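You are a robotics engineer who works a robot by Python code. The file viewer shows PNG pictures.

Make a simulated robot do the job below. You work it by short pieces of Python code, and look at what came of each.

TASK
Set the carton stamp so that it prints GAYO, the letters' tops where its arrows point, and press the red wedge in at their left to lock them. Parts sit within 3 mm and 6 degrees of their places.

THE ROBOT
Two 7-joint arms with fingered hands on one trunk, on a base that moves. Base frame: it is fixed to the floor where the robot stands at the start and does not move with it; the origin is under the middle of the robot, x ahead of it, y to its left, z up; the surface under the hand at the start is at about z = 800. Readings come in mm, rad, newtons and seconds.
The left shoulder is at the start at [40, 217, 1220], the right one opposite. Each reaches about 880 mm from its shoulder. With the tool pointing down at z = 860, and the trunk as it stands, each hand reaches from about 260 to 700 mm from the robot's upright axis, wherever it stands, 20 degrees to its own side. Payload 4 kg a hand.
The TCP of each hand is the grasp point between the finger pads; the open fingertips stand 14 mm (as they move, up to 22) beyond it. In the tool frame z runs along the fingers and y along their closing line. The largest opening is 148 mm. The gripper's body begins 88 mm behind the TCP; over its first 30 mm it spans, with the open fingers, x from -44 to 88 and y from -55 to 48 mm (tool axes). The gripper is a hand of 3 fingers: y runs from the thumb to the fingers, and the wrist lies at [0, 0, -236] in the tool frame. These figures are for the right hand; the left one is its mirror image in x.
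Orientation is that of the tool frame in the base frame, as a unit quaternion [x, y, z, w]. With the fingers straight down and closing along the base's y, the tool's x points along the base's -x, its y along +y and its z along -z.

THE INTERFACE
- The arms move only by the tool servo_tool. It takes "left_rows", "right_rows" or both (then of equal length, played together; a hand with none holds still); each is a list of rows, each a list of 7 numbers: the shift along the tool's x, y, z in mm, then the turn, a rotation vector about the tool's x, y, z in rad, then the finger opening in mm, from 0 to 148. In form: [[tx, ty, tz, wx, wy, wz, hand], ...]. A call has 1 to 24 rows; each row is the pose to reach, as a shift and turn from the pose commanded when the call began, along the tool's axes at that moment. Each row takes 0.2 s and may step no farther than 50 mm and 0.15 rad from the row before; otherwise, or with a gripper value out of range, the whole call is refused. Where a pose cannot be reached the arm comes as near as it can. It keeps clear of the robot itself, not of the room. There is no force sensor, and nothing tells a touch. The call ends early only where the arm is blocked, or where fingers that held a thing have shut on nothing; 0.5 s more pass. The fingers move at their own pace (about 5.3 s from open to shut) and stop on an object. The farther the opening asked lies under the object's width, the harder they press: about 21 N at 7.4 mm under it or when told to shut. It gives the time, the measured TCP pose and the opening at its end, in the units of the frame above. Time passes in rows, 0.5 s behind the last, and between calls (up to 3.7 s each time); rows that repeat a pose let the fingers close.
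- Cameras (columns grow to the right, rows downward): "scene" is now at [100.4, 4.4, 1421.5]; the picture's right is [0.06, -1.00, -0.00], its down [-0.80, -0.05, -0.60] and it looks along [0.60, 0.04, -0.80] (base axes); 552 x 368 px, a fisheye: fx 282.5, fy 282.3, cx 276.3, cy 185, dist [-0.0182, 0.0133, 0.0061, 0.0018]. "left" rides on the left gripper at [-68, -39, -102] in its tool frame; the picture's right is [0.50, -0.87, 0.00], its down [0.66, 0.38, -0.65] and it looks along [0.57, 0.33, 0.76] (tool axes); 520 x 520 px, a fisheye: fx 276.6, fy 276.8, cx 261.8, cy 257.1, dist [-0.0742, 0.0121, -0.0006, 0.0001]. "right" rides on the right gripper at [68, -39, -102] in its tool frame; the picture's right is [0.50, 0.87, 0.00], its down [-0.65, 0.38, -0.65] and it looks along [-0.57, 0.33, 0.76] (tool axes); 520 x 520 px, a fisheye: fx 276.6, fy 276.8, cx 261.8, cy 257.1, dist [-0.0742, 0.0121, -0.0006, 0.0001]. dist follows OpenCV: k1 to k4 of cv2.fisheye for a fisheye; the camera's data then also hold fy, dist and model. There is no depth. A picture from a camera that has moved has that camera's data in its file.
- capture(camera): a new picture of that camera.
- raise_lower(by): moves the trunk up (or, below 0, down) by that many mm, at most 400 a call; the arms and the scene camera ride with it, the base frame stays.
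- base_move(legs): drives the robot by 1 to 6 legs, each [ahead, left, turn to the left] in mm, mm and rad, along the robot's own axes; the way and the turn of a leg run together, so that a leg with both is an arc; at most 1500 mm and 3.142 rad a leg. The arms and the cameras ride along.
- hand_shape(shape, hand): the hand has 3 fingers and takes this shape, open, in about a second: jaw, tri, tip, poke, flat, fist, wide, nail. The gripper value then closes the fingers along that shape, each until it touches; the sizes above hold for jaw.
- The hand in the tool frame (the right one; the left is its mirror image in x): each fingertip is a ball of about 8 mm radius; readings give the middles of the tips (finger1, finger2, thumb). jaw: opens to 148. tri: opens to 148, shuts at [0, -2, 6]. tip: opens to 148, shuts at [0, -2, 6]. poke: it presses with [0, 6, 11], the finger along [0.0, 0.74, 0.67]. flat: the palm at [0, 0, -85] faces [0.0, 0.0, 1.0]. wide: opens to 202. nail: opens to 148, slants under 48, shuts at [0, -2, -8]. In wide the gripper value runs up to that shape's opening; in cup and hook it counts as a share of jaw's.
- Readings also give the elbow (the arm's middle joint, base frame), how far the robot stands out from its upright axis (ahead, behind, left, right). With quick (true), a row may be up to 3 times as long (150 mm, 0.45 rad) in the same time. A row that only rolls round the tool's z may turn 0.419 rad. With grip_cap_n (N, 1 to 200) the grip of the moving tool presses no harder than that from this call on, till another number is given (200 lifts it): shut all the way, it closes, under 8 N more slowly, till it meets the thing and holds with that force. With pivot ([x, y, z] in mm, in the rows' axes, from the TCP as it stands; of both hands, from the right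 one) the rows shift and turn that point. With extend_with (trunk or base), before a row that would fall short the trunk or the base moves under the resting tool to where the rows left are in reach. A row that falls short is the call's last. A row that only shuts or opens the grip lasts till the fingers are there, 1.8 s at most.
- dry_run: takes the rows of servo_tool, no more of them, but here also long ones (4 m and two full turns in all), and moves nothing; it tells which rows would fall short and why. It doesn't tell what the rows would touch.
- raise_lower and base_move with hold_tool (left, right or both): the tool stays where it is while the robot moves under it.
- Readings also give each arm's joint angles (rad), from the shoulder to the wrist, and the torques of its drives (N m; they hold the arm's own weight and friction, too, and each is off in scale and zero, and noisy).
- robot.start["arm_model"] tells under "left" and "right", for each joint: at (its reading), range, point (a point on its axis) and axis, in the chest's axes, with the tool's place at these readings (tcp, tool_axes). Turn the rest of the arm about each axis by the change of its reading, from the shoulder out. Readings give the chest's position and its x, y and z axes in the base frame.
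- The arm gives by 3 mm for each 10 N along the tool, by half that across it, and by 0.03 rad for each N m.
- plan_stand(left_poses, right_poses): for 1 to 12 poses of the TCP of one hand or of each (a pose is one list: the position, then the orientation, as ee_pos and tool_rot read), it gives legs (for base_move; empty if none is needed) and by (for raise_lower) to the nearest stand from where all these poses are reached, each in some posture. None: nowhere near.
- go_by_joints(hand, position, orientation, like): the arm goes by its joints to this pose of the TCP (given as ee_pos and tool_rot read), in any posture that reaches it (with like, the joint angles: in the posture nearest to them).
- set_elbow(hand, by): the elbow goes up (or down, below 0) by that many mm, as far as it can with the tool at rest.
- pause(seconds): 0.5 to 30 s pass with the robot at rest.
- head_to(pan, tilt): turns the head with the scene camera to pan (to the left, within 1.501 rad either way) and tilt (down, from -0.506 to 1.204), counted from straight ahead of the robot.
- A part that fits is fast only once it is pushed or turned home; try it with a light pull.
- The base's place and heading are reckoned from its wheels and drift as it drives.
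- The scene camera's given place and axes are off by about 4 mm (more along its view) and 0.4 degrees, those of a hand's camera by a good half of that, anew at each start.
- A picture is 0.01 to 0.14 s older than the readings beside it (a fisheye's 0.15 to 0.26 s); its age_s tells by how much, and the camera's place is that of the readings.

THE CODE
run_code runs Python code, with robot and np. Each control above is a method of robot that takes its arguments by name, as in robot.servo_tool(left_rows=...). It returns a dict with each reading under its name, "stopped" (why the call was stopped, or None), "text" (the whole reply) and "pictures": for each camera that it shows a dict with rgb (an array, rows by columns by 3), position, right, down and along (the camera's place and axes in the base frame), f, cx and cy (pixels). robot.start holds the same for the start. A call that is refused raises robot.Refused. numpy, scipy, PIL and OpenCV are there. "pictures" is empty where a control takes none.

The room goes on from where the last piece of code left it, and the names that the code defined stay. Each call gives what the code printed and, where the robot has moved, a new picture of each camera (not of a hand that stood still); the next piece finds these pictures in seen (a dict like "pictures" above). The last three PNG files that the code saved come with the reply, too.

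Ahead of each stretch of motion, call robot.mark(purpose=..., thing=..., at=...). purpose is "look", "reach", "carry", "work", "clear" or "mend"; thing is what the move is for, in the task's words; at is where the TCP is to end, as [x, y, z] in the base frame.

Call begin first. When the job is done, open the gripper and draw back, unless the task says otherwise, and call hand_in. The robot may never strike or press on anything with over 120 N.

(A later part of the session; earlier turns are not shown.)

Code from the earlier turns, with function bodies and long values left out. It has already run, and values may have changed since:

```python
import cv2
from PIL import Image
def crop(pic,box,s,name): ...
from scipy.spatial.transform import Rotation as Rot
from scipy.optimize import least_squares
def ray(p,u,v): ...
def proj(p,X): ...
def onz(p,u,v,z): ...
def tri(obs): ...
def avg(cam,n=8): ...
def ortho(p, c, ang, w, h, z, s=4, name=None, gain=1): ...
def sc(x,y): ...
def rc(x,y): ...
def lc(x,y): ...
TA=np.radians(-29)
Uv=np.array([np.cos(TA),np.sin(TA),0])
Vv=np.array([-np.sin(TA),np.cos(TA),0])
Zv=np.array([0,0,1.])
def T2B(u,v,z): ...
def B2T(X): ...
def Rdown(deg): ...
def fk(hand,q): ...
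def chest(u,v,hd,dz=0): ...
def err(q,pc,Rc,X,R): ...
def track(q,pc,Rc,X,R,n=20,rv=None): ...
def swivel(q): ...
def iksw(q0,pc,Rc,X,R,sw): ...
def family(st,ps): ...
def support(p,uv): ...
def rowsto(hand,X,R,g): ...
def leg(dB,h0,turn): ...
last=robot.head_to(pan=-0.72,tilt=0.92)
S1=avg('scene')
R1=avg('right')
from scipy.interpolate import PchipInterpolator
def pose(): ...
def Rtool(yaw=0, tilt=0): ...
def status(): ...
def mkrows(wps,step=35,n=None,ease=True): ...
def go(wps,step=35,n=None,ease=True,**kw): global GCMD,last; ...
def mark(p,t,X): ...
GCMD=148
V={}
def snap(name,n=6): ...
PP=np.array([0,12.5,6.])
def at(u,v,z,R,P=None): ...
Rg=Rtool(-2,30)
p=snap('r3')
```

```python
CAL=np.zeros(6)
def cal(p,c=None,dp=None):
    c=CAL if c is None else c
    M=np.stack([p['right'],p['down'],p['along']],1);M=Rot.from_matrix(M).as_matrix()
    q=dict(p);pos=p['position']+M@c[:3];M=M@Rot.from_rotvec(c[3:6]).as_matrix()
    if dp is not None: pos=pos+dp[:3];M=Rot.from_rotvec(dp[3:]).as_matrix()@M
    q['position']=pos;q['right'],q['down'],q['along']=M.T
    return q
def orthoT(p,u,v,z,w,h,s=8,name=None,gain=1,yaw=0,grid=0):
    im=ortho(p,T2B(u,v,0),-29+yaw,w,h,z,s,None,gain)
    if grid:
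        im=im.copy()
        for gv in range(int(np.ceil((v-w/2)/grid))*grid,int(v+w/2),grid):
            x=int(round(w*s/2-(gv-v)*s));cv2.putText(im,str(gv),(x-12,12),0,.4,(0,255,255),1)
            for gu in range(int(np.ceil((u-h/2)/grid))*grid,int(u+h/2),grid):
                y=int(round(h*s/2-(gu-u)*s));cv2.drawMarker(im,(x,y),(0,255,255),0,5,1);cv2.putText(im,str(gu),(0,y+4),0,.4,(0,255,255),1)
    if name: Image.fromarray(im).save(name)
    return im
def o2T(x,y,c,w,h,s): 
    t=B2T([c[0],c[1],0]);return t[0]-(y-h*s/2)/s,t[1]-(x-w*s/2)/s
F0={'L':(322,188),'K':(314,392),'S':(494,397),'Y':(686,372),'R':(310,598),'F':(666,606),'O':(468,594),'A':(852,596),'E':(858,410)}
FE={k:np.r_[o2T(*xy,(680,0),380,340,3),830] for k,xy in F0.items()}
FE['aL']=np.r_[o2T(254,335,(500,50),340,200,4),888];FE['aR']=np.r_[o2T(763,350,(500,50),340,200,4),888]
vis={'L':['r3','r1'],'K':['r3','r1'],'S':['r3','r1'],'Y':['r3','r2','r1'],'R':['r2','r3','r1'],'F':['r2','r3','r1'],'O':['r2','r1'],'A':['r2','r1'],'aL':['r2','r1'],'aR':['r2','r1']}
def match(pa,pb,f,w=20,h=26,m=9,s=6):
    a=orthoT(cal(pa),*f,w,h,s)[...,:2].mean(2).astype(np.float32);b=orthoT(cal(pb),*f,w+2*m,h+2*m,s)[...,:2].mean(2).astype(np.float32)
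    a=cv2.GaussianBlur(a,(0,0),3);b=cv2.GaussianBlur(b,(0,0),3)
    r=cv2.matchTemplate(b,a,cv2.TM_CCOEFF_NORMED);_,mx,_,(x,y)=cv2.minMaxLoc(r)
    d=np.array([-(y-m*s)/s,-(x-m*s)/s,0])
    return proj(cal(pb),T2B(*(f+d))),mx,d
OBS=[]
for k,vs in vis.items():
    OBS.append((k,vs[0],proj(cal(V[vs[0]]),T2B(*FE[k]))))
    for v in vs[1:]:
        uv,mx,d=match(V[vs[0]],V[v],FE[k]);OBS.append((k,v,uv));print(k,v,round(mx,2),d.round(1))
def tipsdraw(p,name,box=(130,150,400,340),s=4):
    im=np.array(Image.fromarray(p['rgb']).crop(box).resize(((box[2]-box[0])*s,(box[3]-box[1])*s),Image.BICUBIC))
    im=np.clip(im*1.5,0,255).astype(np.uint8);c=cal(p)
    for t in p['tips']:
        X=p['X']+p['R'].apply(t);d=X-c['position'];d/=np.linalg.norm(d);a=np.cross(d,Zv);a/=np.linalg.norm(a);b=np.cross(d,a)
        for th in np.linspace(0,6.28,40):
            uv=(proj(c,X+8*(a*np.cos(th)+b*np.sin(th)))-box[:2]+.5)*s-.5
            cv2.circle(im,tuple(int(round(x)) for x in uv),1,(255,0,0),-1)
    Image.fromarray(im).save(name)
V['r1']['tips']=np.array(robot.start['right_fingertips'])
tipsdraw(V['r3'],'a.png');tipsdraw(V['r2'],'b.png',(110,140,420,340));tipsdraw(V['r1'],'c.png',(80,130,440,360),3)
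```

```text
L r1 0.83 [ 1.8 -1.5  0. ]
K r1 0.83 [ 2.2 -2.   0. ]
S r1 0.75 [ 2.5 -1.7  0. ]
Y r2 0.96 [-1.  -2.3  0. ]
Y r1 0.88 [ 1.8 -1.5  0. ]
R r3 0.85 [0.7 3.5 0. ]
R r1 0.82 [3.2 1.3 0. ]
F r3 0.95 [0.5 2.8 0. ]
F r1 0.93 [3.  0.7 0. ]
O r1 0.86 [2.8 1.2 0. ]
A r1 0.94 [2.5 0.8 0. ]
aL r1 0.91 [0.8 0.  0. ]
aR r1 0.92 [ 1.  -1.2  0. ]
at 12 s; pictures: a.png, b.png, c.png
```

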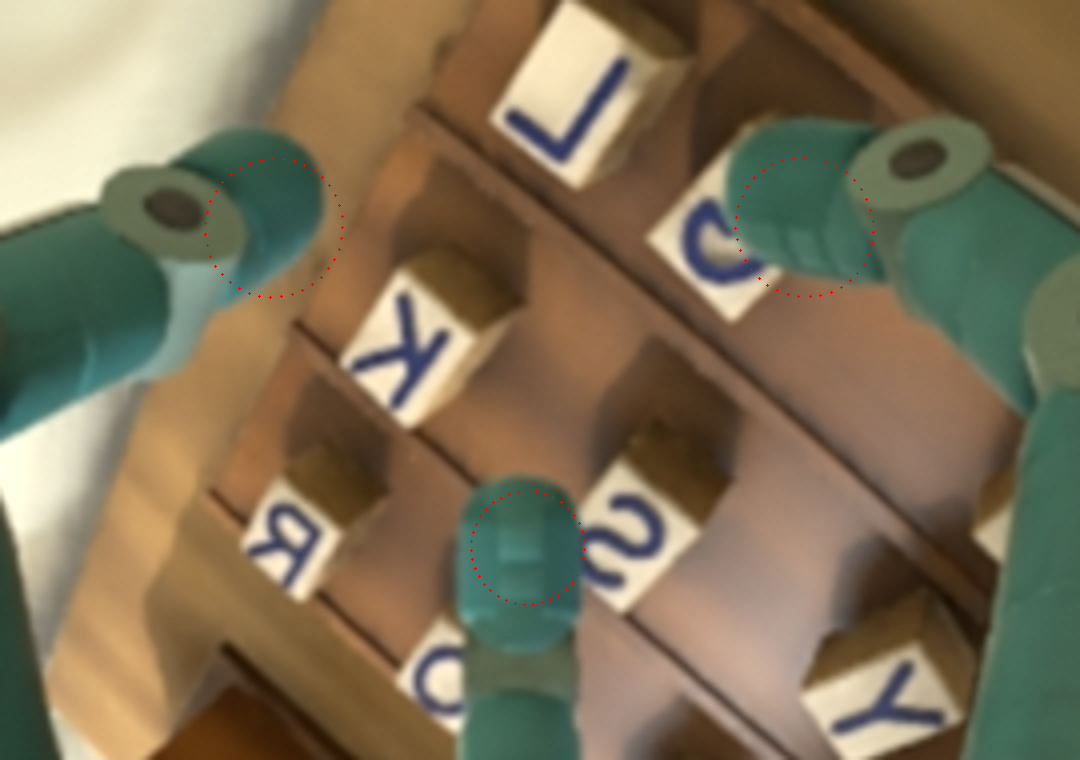

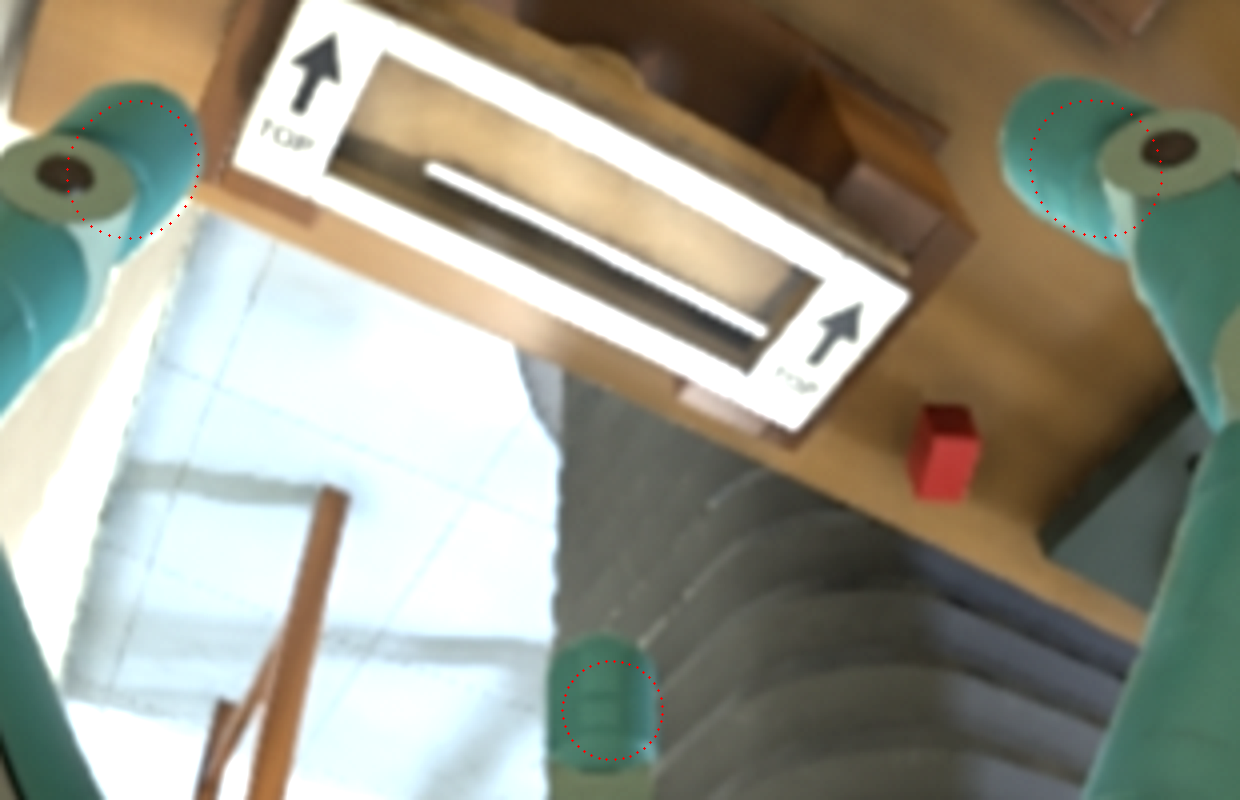

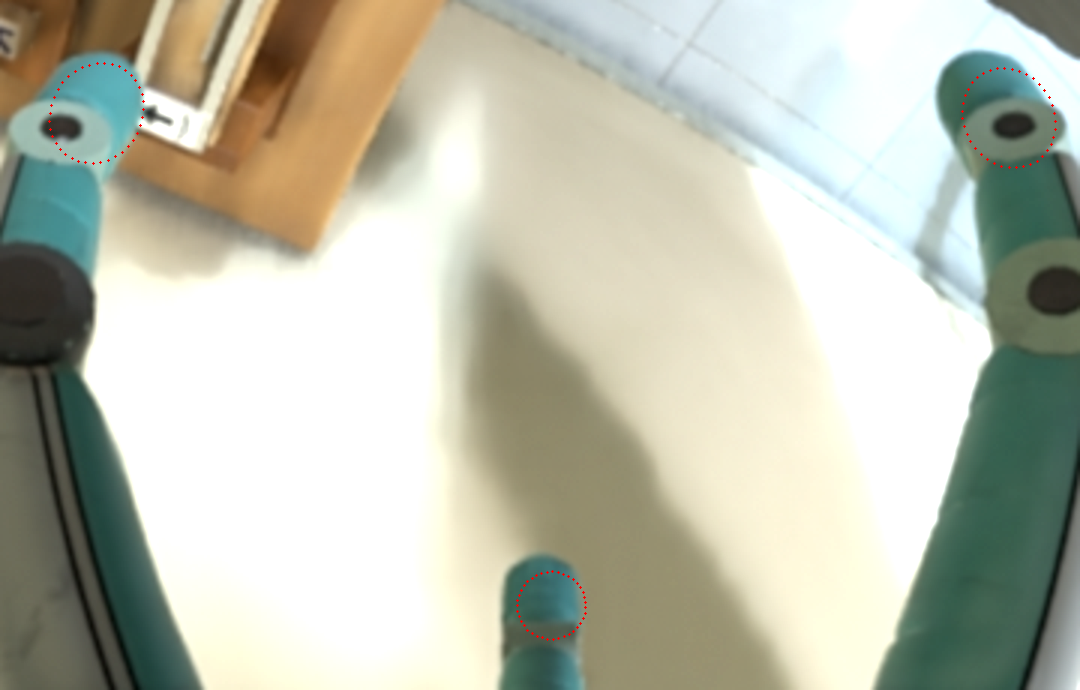

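```python
def BA():
    global CAL,DP
    ks=sorted({o[0] for o in OBS});vs=sorted({o[1] for o in OBS})
    def un(x): return x[:6],dict(zip(vs,x[6:6+6*len(vs)].reshape(-1,6))),dict(zip(ks,x[6+6*len(vs):].reshape(-1,3)))
    def f(x):
        c,dp,pt=un(x);r=[c[:3]/2.5,c[3:]/0.005]
        cams={v:cal(V[v],c,dp[v]) for v in vs}
        for v in vs: r+=[dp[v][:3]/0.4,dp[v][3:]/0.0015]
        for k,v,uv in OBS: r.append((proj(cams[v],T2B(*pt[k]))-uv)/0.35)
        zl=np.array([pt[k][2] for k in ks if len(k)==1]);r.append((zl-zl.mean())/0.1)
        r.append([(pt['aL'][2]-pt['aR'][2])/0.1])
        p=V['r1'];cc=cal(p,c)
        for t,u in [([-71,41,6],260.2),([-30.6,17.7,6],259.7),([-45,26,-60],259.9)]:
            r.append([(proj(cc,p['X']+p['R'].apply(t))[0]-u)/0.8])
        return np.concatenate(r)
    x0=np.r_[np.zeros(6+6*len(vs)),np.concatenate([FE[k] for k in ks])]
    s=least_squares(f,x0,x_scale='jac',loss='soft_l1');CAL,DP,pt=un(s.x)
    sd=np.sqrt(np.diag(np.linalg.inv(s.jac.T@s.jac)))
    print('cost',s.cost,len(s.fun),'CAL',CAL.round(4),'sd',sd[:6].round(4))
    for v in vs: print(v,DP[v].round(4))
    for i,k in enumerate(ks): print(k,pt[k].round(1),sd[6+6*len(vs)+3*i:][:3].round(1))
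    return pt
np.set_printoptions(suppress=True,linewidth=160)
PT=BA()
zl=PT['L'][2]
orthoT(cal(V['r3']),675,365,zl,170,130,7,'a.png',1.4,grid=10)
orthoT(cal(V['r1']),675,365,zl,170,130,7,'b.png',1.4,grid=10)
orthoT(cal(V['r2']),428,330,PT['aL'][2],170,80,8,'c.png',1.1,grid=10);
```

```text
cost 3.0905200906263275 82 CAL [ 1.7944  1.155  -3.8715  0.001   0.0022 -0.0025] sd [0.6512 1.756  1.8818 0.0027 0.0029 0.0035]
r1 [ 0.0021 -0.0196 -0.0225 -0.0003  0.0001 -0.0003]
r2 [ 0.0625  0.1077  0.0649  0.0004 -0.0002 -0.0001]
r3 [-0.0647 -0.0864 -0.0418 -0.0002  0.0001  0.0008]
A [569.2 234.5 832. ] [1.1 1.1 2.4]
F [565.7 297.  832. ] [0.9 1.  2.4]
K [636.2 412.1 832. ] [0.9 1.4 2.4]
L [704.3 409.8 832. ] [0.9 1.6 2.4]
O [569.5 363.4 832. ] [0.9 1.  2.4]
R [568.2 416.5 832. ] [0.8 1.1 2.4]
S [634.8 352.  832. ] [0.9 1.3 2.4]
Y [643.3 288.  832. ] [1.  1.2 2.4]
aL [430.  392.2 887.9] [0.7 0.6 2.4]
aR [426.7 262.5 887.9] [0.9 0.7 2.4]
at 12 s; pictures: a.png, b.png, c.png
```

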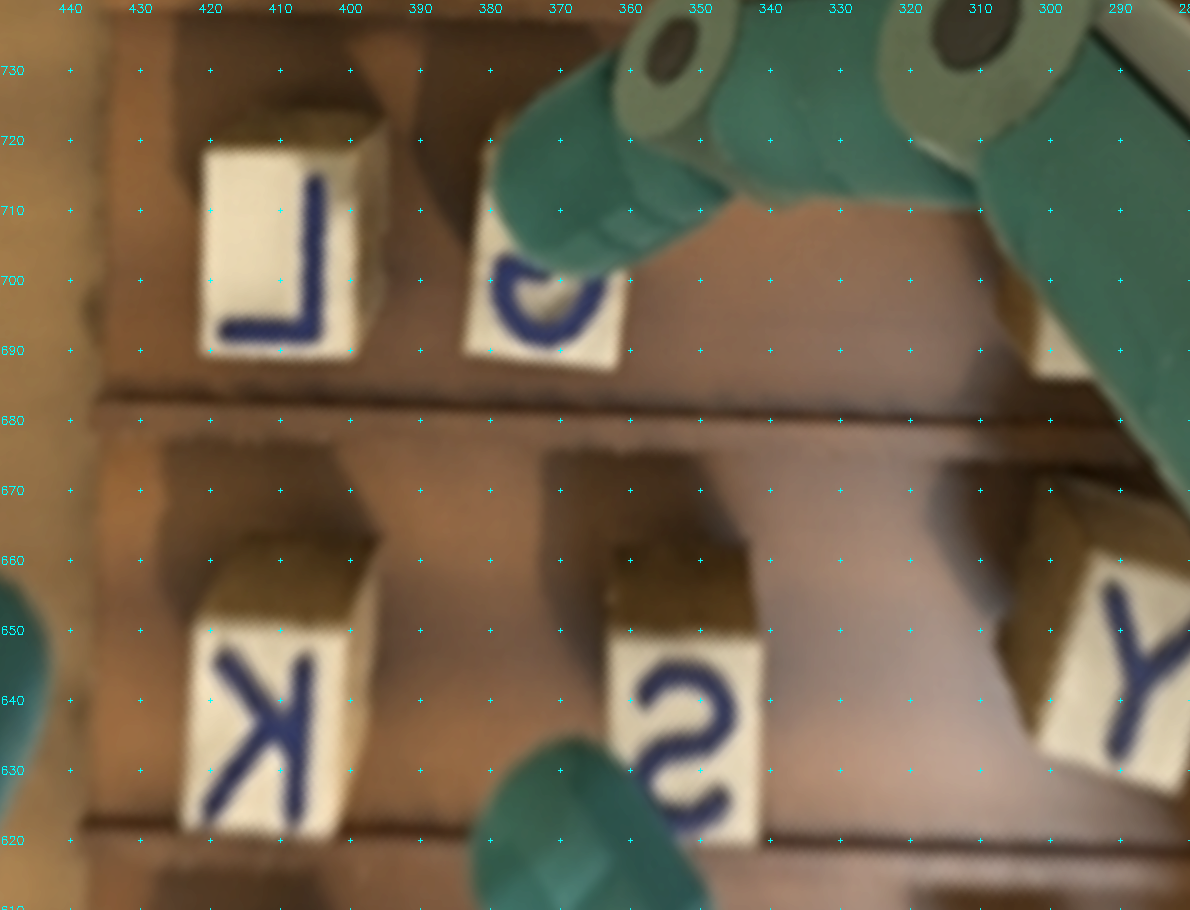

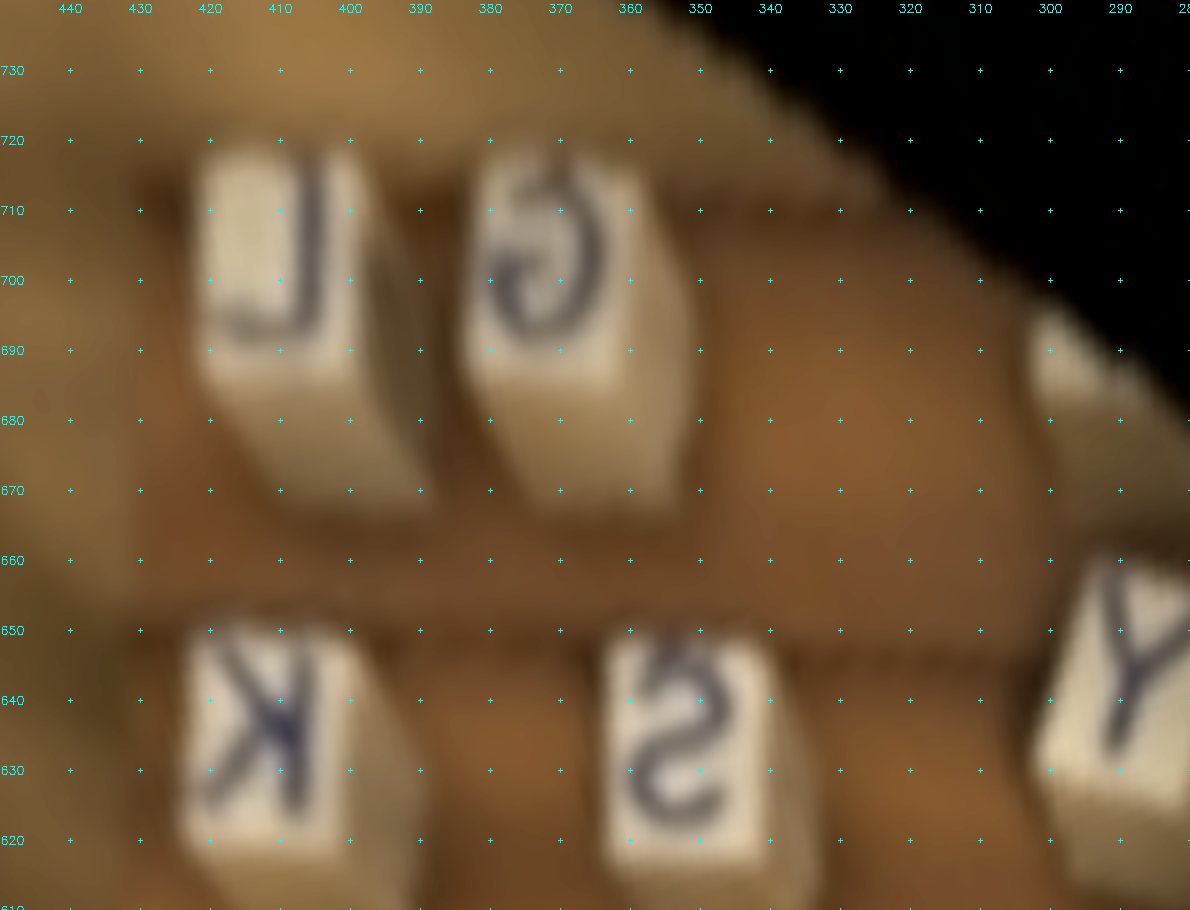

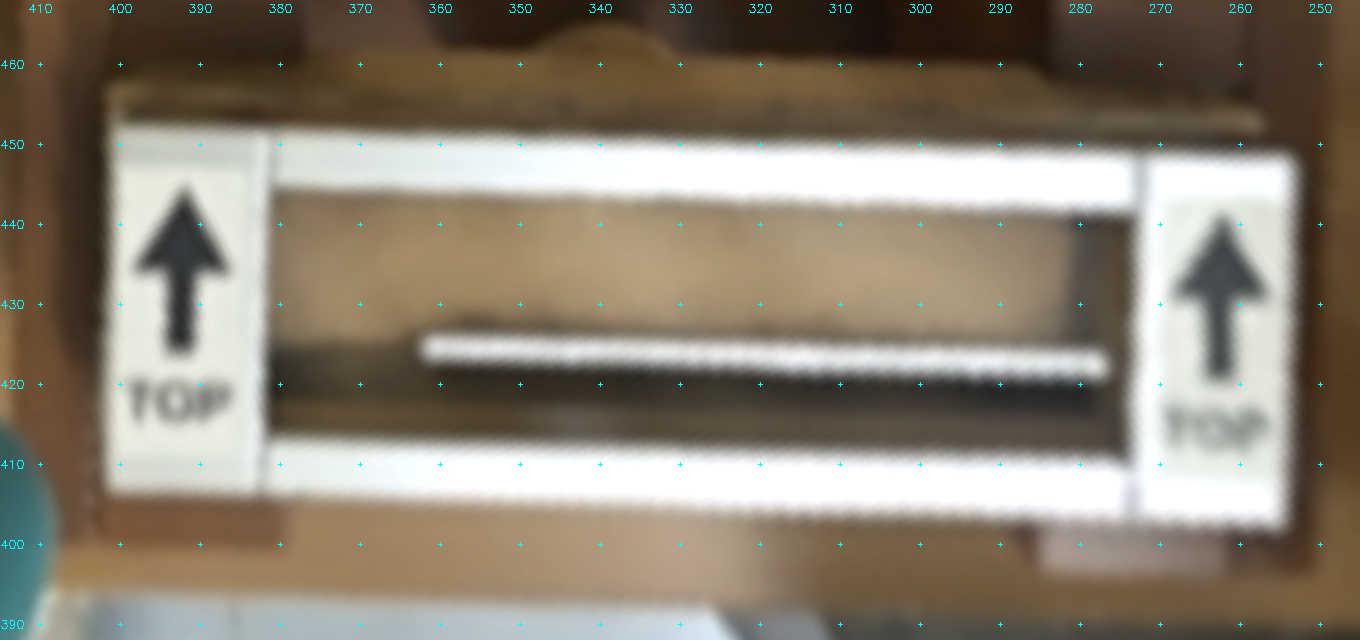

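```python
tipsdraw(V['r3'],'a.png')
a=orthoT(cal(V['r1']),428,330,887.9,170,70,8,None,1.2,grid=10);b=orthoT(cal(V['r2']),428,330,887.9,170,70,8,None,2.2,grid=10)
Image.fromarray(np.vstack([a,b])).save('b.png')
for k in V: print(k,B2T(cal(V[k])['position']))
def prof(p,z,us,vs,axis):
    U,W=np.meshgrid(us,vs,indexing='ij');U=U+(W-330)*np.tan(np.radians(1.5))
    X=U[...,None]*Uv+W[...,None]*Vv+z*Zv;m=proj(cal(p),X).astype(np.float32)
    return cv2.remap(p['rgb'].astype(np.float32),m[...,0],m[...,1],cv2.INTER_CUBIC).mean(axis)
us=np.arange(400,458,.5)
A=[prof(V[k],887.9,us,np.arange(300,350,.5),1).mean(1) for k in ('r1','r2')]
print(' '.join('%g:%d/%d'%t for t in zip(us,*A)))
Image.fromarray(np.hstack([orthoT(cal(V[k]),378,160,826,70,70,9,None,1.6,grid=10) for k in ('r1','r2')])).save('c.png')
```

```text
r1 [ 336.3  203.2 1211.5]
r2 [ 527.2  375.6 1097.4]
r3 [ 767.9  355.5 1015.5]
400:130/121 400.5:128/121 401:125/120 401.5:121/120 402:118/119 402.5:116/120 403:118/123 403.5:122/133 404:130/150 404.5:138/172 405:144/195 405.5:148/214 406:149/228 406.5:149/236 407:148/239 407.5:148/240 408:148/241 408.5:148/241 409:149/240 409.5:148/238 410:146/232 410.5:140/220 411:130/201 411.5:117/174 412:100/142 412.5:82/112 413:67/88 413.5:55/75 414:49/70 414.5:48/70 415:51/70 415.5:56/70 416:63/68 416.5:72/64 417:83/59 417.5:93/53 418:103/49 418.5:109/47 419:113/45 419.5:114/43 420:113/42 420.5:112/42 421:110/52 421.5:110/75 422:109/108 422.5:109/147 423:110/180 423.5:110/202 424:111/208 424.5:111/196 425:111/171 425.5:112/140 426:112/113 426.5:112/100 427:112/100 427.5:112/106 428:111/113 428.5:110/118 429:110/123 429.5:109/126 430:107/128 430.5:106/130 431:105/131 431.5:103/132 432:102/133 432.5:100/134 433:98/135 433.5:97/136 434:95/137 434.5:93/137 435:92/137 435.5:90/137 436:89/136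 436.5:88/136 437:86/135 437.5:85/134 438:84/133 438.5:83/133 439:81/132 439.5:80/132 440:79/131 440.5:80/130 441:82/128 441.5:87/127 442:95/131 442.5:105/142 443:115/164 443.5:125/190 444:132/213 444.5:137/228 445:139/235 445.5:140/238 446:140/238 446.5:140/238 447:140/238 447.5:140/238 448:139/237 448.5:137/233 449:132/221 449.5:124/201 450:112/171 450.5:99/136 451:86/103 451.5:74/79 452:65/67 452.5:60/64 453:57/65 453.5:57/67 454:57/68 454.5:58/69 455:58/70 455.5:58/71 456:58/73 456.5:58/75 457:57/76 457.5:57/76
at 12 s; pictures: a.png, b.png, c.png
```

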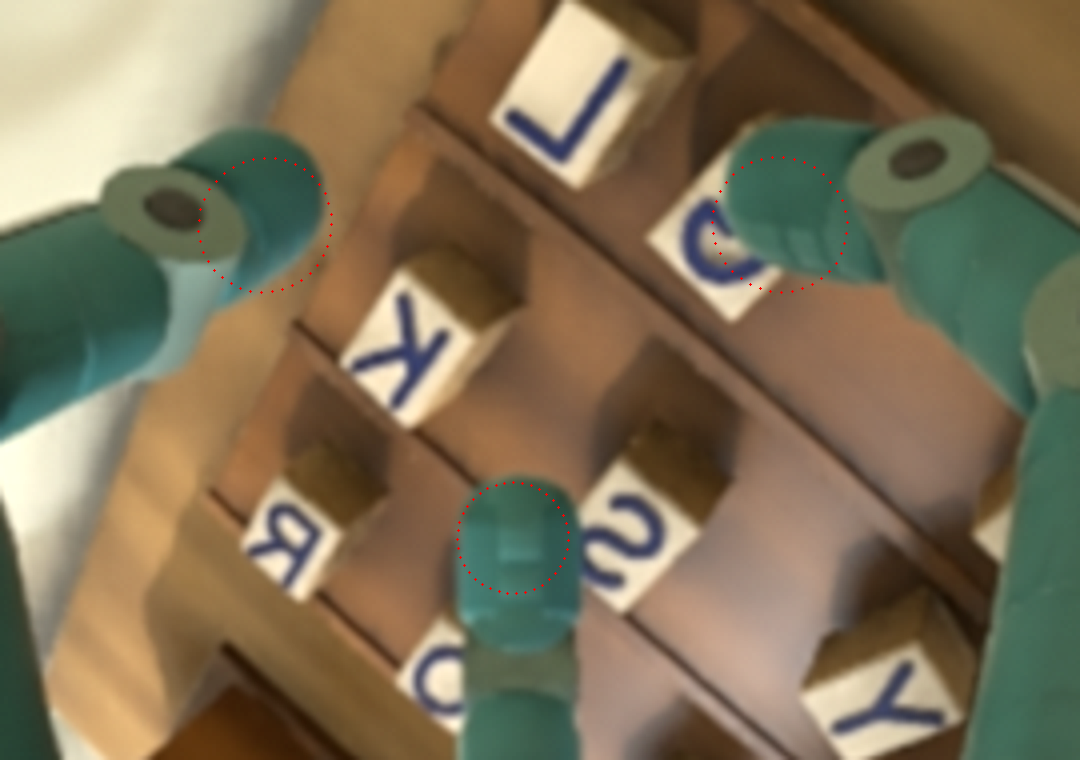

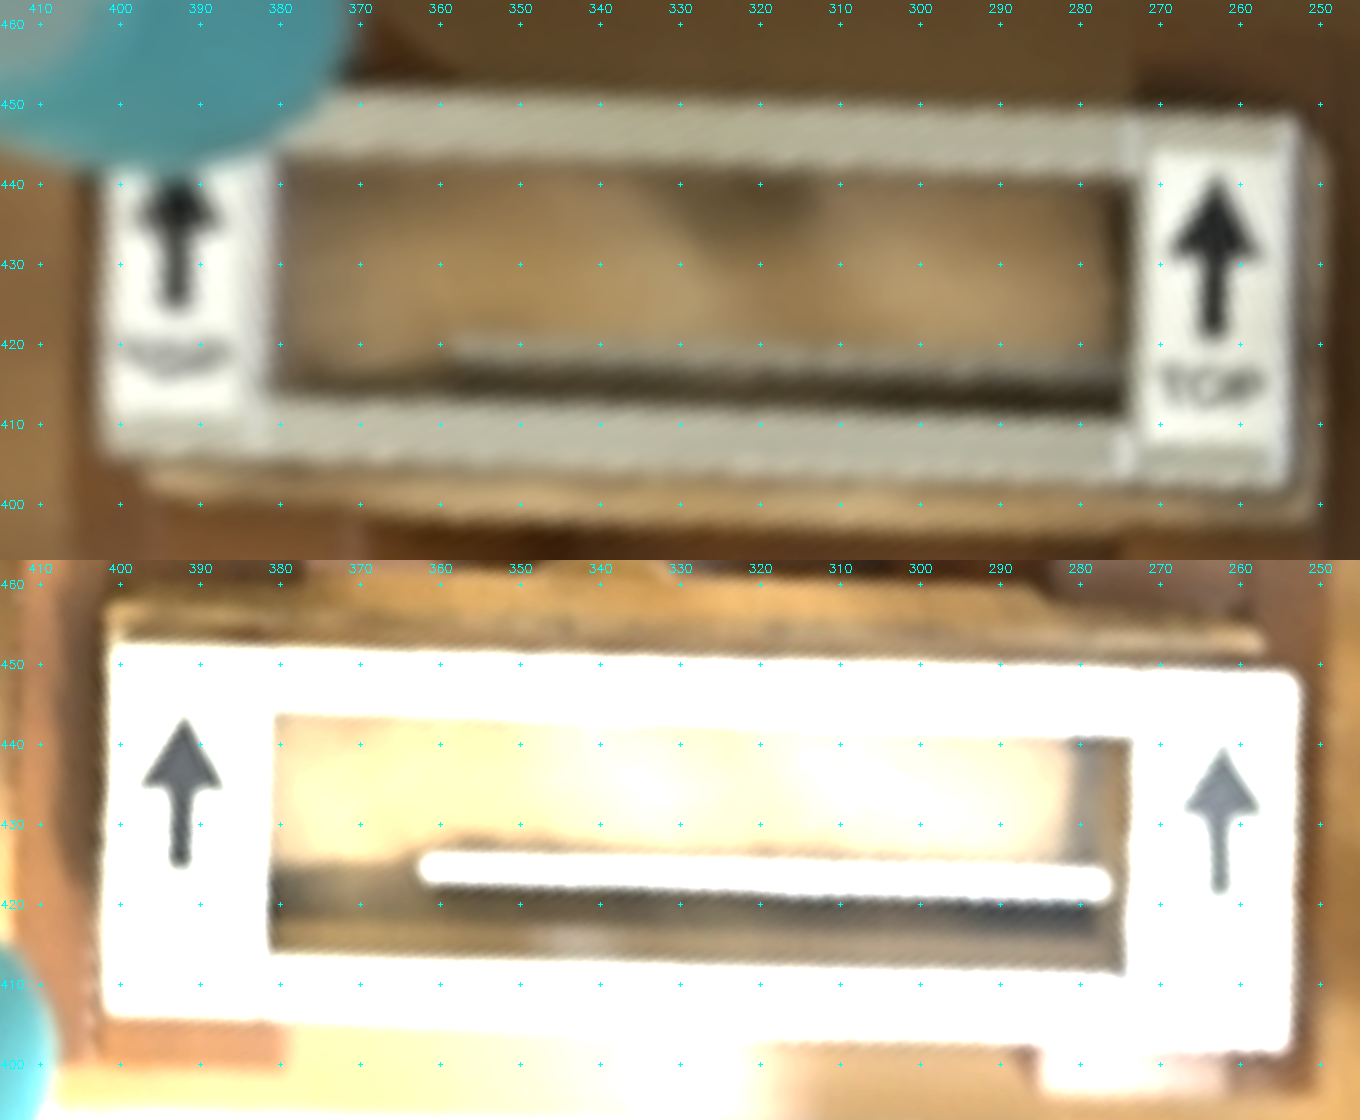

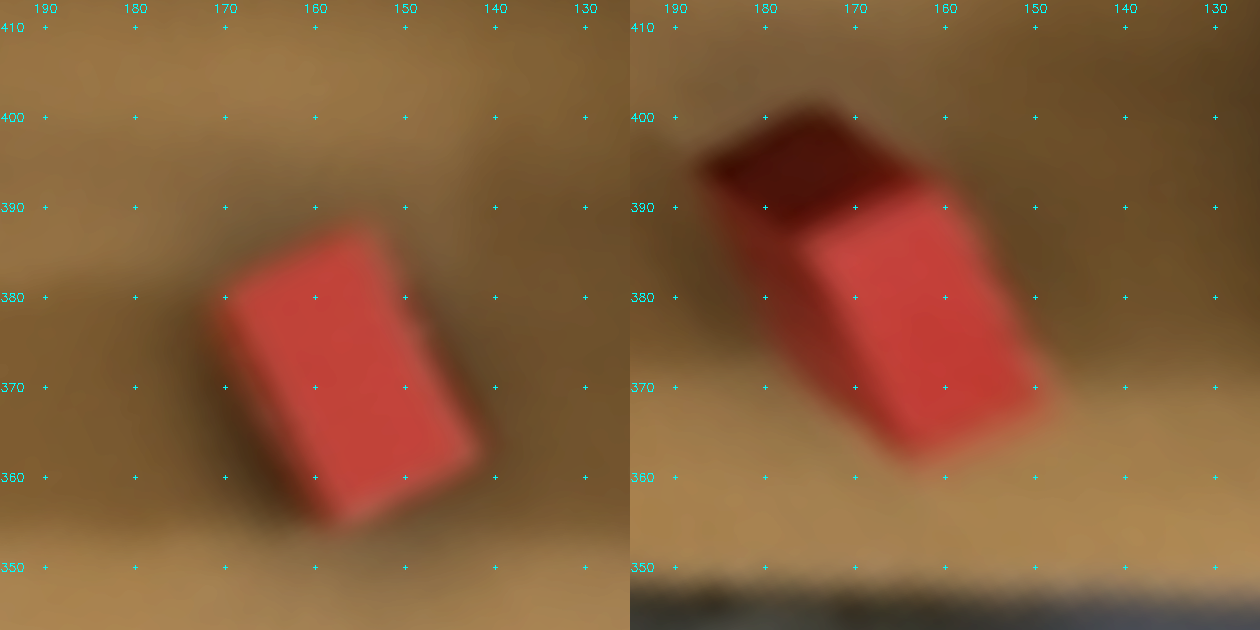

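```python
PP=np.array([0,13.1,6.])
Rg=Rtool(-6.1,30)
mark('reach','letter G',at(703.6,371.3,827.5,Rg))
go([(at(703.6,371.3,855,Rg),Rg,50),(at(703.6,371.3,827.5,Rg),Rg,50)],step=14)
p=snap('r4');tipsdraw(p,'a.png');orthoT(cal(p),690,375,832,130,110,8,'b.png',1.4,grid=10)
print(B2T(p['X']+p['R'].apply(PP)),B2T(cal(p)['position']))
```

```text
t 13.1 stopped None tcp [704.  379.3 839.2] yaw -6.5 pitch 0.1 tilt 29.8 gap 48.8 [[28.9, 16.5, 5.8], [-29.1, 15.8, 5.8], [0.0, -32.5, 5.2]]
  q [1.169, 1.475, -1.717, 1.62, -2.054, 0.616, 0.281] tau [4.74, 6.79, 6.31, 2.39, -0.03, -0.58, -0.21] elbow [ 694.    19.3 1192.6] chest [71.9, -105.5, 1220.0]
[703.1 370.9 827.5] [773.  352.1 949.7]
at 13 s; pictures: scene, right, a.png, b.png
```

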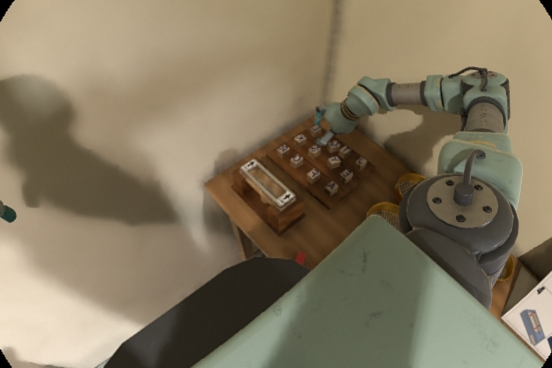

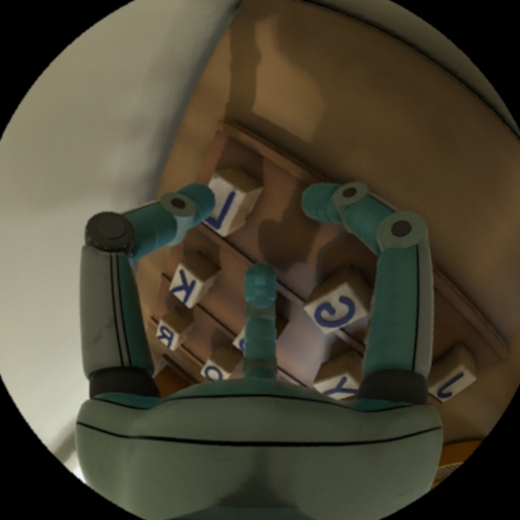

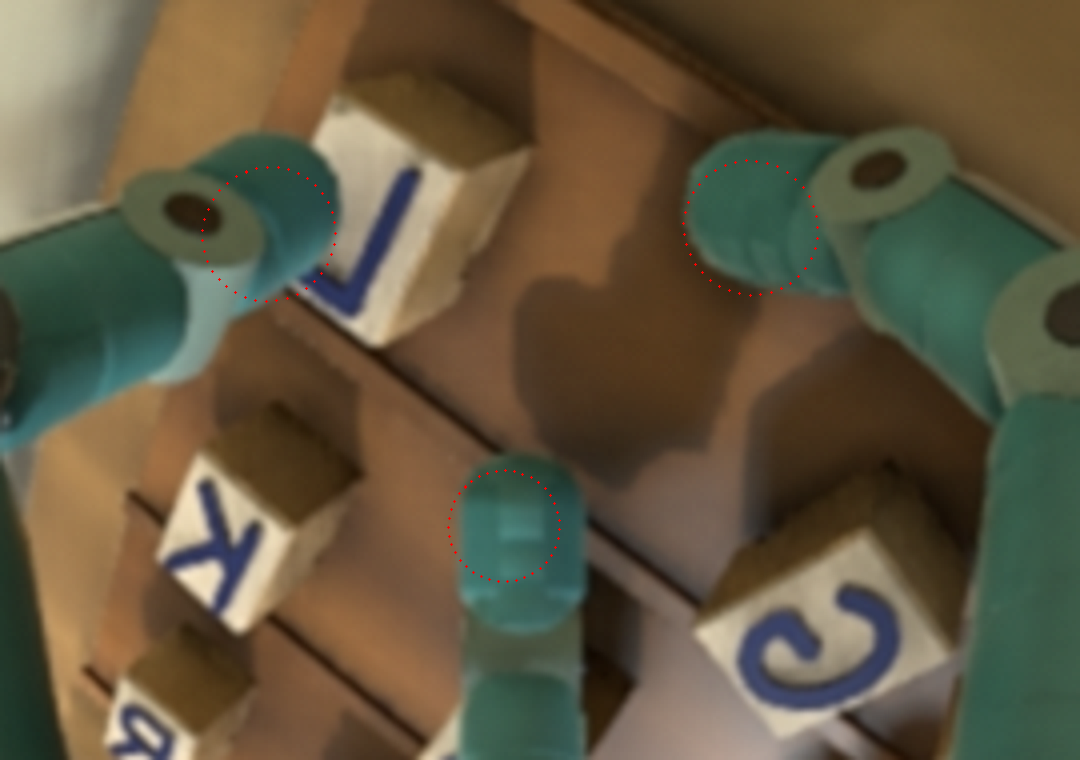

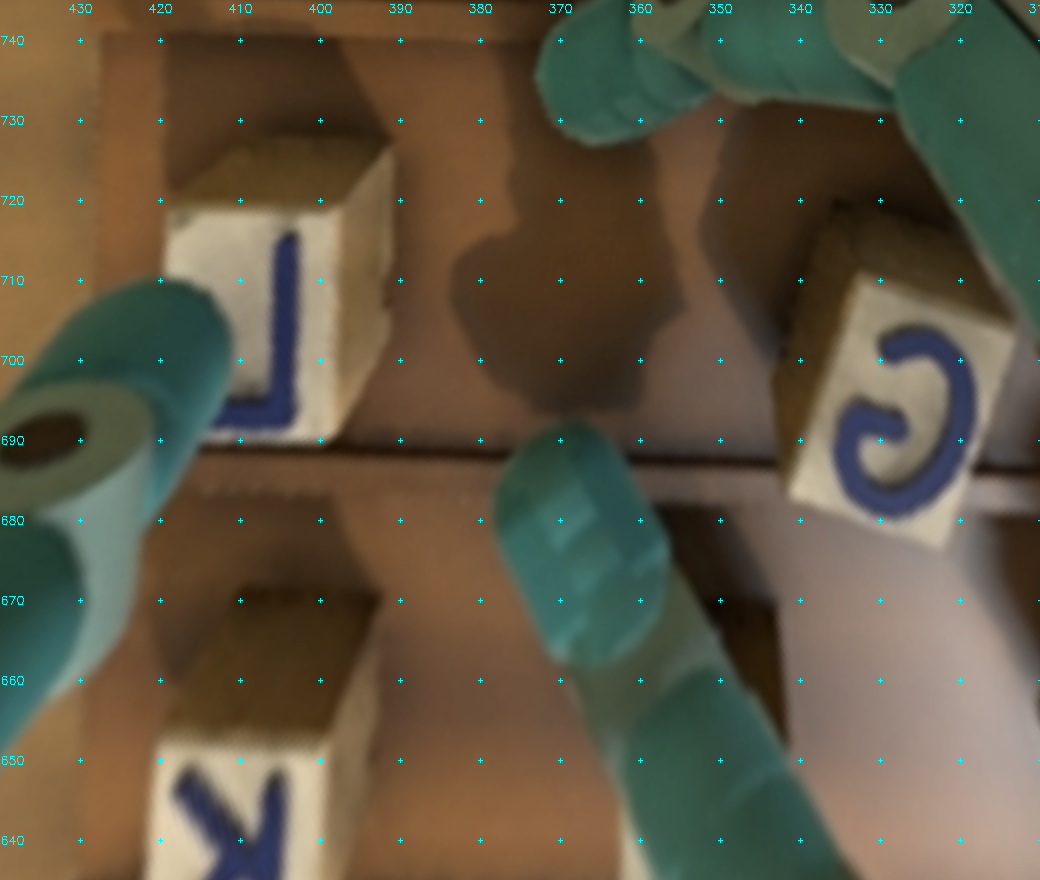

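```python
for k in PT: FE[k]=PT[k].copy()
def addobs(k,ref,v,**kw):
    uv0=[o[2] for o in OBS if o[0]==k and o[1]==ref][0]
    X=onz(cal(V[ref]),*uv0,PT[k][2]);f=np.array([X@Uv,X@Vv,X[2]])
    uv,mx,d=match(V[ref],V[v],f,**kw);print(k,v,round(mx,2),d.round(1))
    if mx>0.75: OBS.append((k,v,uv))
addobs('K','r3','r4',m=4);addobs('R','r2','r4',m=4)
PT=BA();zl=PT['L'][2]
p2=avg('right');print('change since',np.abs(p2['rgb'].astype(float)-V['r4']['rgb']).max())
def toT(X): return np.array([X@Uv,X@Vv,X[2]])
def fitrect(p,u,v,yaw,z,L=30,W=22,sides='NFLR',rad=2.5,name=None):
    # edges of a bright top face in the plane z
    c=cal(p);img=p['rgb'].astype(np.float32)[...,2]
    for it in range(2):
        a=np.radians(yaw);e1=np.array([np.cos(a),np.sin(a)]);e2=np.array([-np.sin(a),np.cos(a)]);E=[]
        for nm,n,t,h,l in [('F',e1,e2,L/2,W/2),('N',-e1,e2,L/2,W/2),('L',e2,e1,W/2,L/2),('R',-e2,e1,W/2,L/2)]:
            if nm not in sides: continue
            for s in np.linspace(-l+2,l-2,14):
                d=np.arange(-rad,rad,.1);Q=np.array([u,v])+s*t+(h+d)[:,None]*n
                m=proj(c,Q[:,:1]*Uv+Q[:,1:]*Vv+z*Zv).astype(np.float32)
                g=-np.gradient(cv2.GaussianBlur(cv2.remap(img,m[None,:,0],m[None,:,1],cv2.INTER_CUBIC),(0,0),3)[0]);i=g.argmax()
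                E.append((nm,Q[i]))
        def f(x):
            a=np.radians(x[2]);e1=np.array([np.cos(a),np.sin(a)]);e2=np.array([-np.sin(a),np.cos(a)])
            D={'F':(e1,L/2),'N':(-e1,L/2),'L':(e2,W/2),'R':(-e2,W/2)}
            return np.array([(q-x[:2])@D[nm][0]-D[nm][1] for nm,q in E])
        s=least_squares(f,[u,v,yaw],loss='cauchy',f_scale=.4);u,v,yaw=s.x;rad=1.6
    print('rect',s.x.round(2),{nm:round(float(np.median([r for (k,q),r in zip(E,s.fun) if k==nm])),2) for nm in sides})
    return s.x
g=fitrect(V['r4'],693.7,327,-18,zl)
fitrect(V['r3'],704.3,409.8,-1,zl);fitrect(V['r3'],636.2,412,-3,zl);fitrect(V['r4'],636.2,412,-3,zl)
fitrect(V['r3'],644,287,-16,zl);fitrect(V['r2'],644,287,-16,zl);fitrect(V['r2'],569.2,234.5,0,zl);fitrect(V['r2'],569.5,363.4,0,zl)
orthoT(cal(V['r4']),690,340,zl,150,120,7,'b.png',1.4,grid=10);
```

```text
K r4 0.99 [ 1.3 -1.   0. ]
R r4 0.83 [ 2.  -0.2  0. ]
cost 3.7658224811854923 92 CAL [ 1.8053  0.7952 -3.9161  0.0006  0.0022 -0.0025] sd [0.6409 1.6656 1.795  0.0026 0.0029 0.0033]
r1 [-0.0208 -0.0041 -0.0152 -0.0002  0.0002 -0.0003]
r2 [ 0.0483  0.0972  0.0333  0.0005 -0.0002 -0.0001]
r3 [ 0.0286 -0.2223 -0.2157 -0.0008 -0.0004  0.0009]
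r4 [-0.0562  0.1077  0.1903  0.0005  0.0004  0.    ]
A [569.4 234.4 831.3] [1.1 1.1 2.2]
F [566.  296.9 831.3] [0.9 1.  2.2]
K [636.5 412.2 831.3] [0.8 1.3 2.2]
L [704.7 409.9 831.3] [0.8 1.5 2.2]
O [569.8 363.4 831.3] [0.8 1.  2.2]
R [568.4 416.7 831.3] [0.8 1.  2.2]
S [635.1 352.  831.3] [0.8 1.2 2.2]
Y [643.6 287.9 831.3] [0.9 1.2 2.2]
aL [430.1 392.2 887.4] [0.7 0.6 2.3]
aR [426.8 262.4 887.4] [0.9 0.7 2.3]
change since 3.0
rect [693.44 327.45 -18.78] {'N': -0.35, 'F': -0.95, 'L': -0.79, 'R': -0.21}
rect [703.72 410.51  -0.75] {'N': -0.14, 'F': -0.21, 'L': -0.1, 'R': -0.11}
rect [635.71 412.48  -3.42] {'N': -0.1, 'F': -0.04, 'L': -0.0, 'R': -0.0}
rect [636.53 411.21  -3.69] {'N': -0.55, 'F': -0.31, 'L': -0.13, 'R': -0.2}
rect [643.64 287.62 -17.29] {'N': -0.16, 'F': -0.19, 'L': -0.25, 'R': -0.15}
rect [642.67 287.4  -16.64] {'N': 0.21, 'F': 0.21, 'L': -0.12, 'R': -0.03}
rect [567.12 233.46  -2.25] {'N': -0.15, 'F': -0.07, 'L': -0.07, 'R': -0.11}
rect [567.87 360.78   0.93] {'N': 0.02, 'F': 0.06, 'L': -0.03, 'R': 0.04}
at 13 s; pictures: b.png
```

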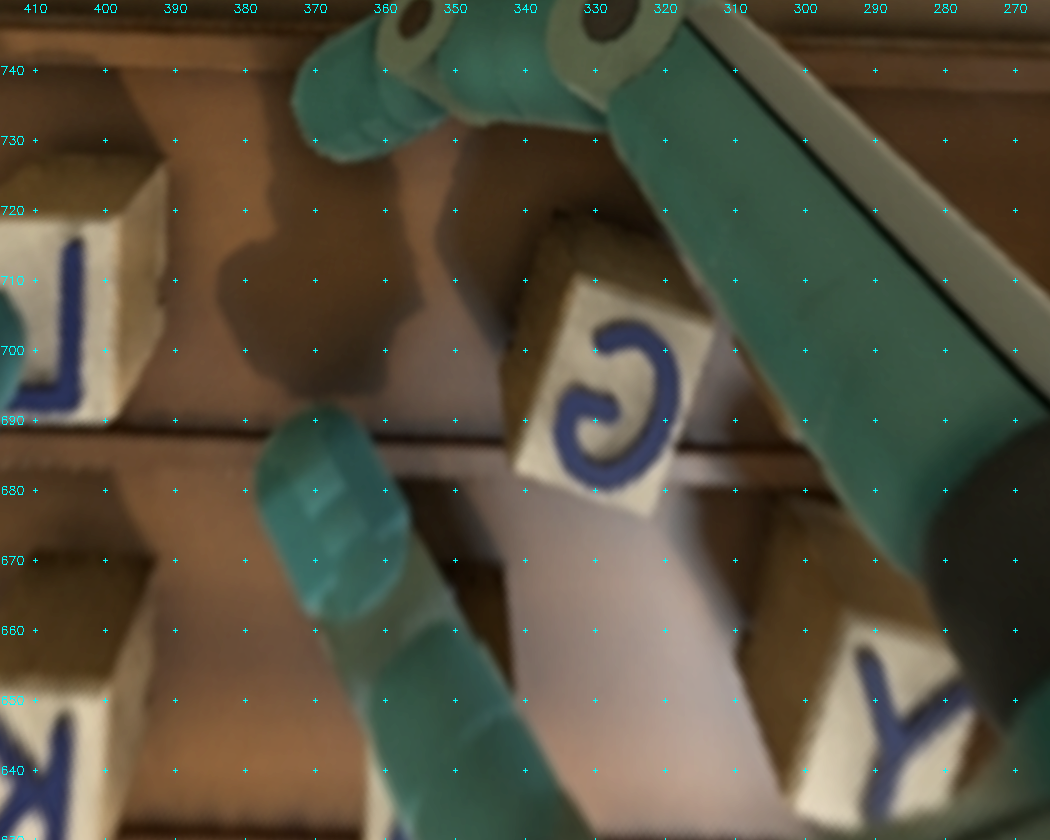

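```python
def boxpts(u,v,z,yaw,L=30,W=22,H=22):
    Rb=Rot.from_euler('z',TA+np.radians(yaw))
    return T2B(u,v,z)+Rb.apply([[a*L/2,b*W/2,-c*H] for c in (0,1) for a,b in ((1,1),(1,-1),(-1,-1),(-1,1))])
def overlay(p,boxes,name,box=(170,140,400,370),s=5,gain=1.5):
    im=np.array(Image.fromarray(p['rgb']).crop(box).resize(((box[2]-box[0])*s,(box[3]-box[1])*s),Image.BICUBIC))
    im=np.clip(im*gain,0,255).astype(np.uint8);c=cal(p)
    for j,B in enumerate(boxes):
        for a,b in [(0,1),(1,2),(2,3),(3,0),(4,5),(5,6),(6,7),(7,4),(0,4),(1,5),(2,6),(3,7)]:
            for t in np.linspace(0,1,int(np.linalg.norm(B[a]-B[b])/2)+1):
                uv=(proj(c,B[a]+(B[b]-B[a])*t)-box[:2]+.5)*s-.5
                cv2.circle(im,tuple(int(round(x)) for x in uv),1,[(255,0,0),(0,255,0),(0,255,255),(255,0,255)][j%4],-1)
    Image.fromarray(im).save(name)
overlay(V['r4'],[boxpts(g[0],g[1],zl,g[2]),boxpts(703.7,410.5,zl,-.75),boxpts(635.7,412.5,zl,-3.4),boxpts(643.4,287.5,zl,-17),boxpts(567.9,360.8,zl,.9)],'a.png',(150,150,390,410),4)
overlay(V['r3'],[boxpts(703.6,371.3,zl,-6.1),boxpts(703.7,410.5,zl,-.75),boxpts(635.7,412.5,zl,-3.4),boxpts(643.4,287.5,zl,-17),boxpts(567.9,360.8,zl,.9)],'b.png',(150,130,390,390),4)
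S2=avg('scene');crop(S2,(260,100,380,220),8,'c.png')
```

```text
at 13 s; pictures: a.png, b.png, c.png
```

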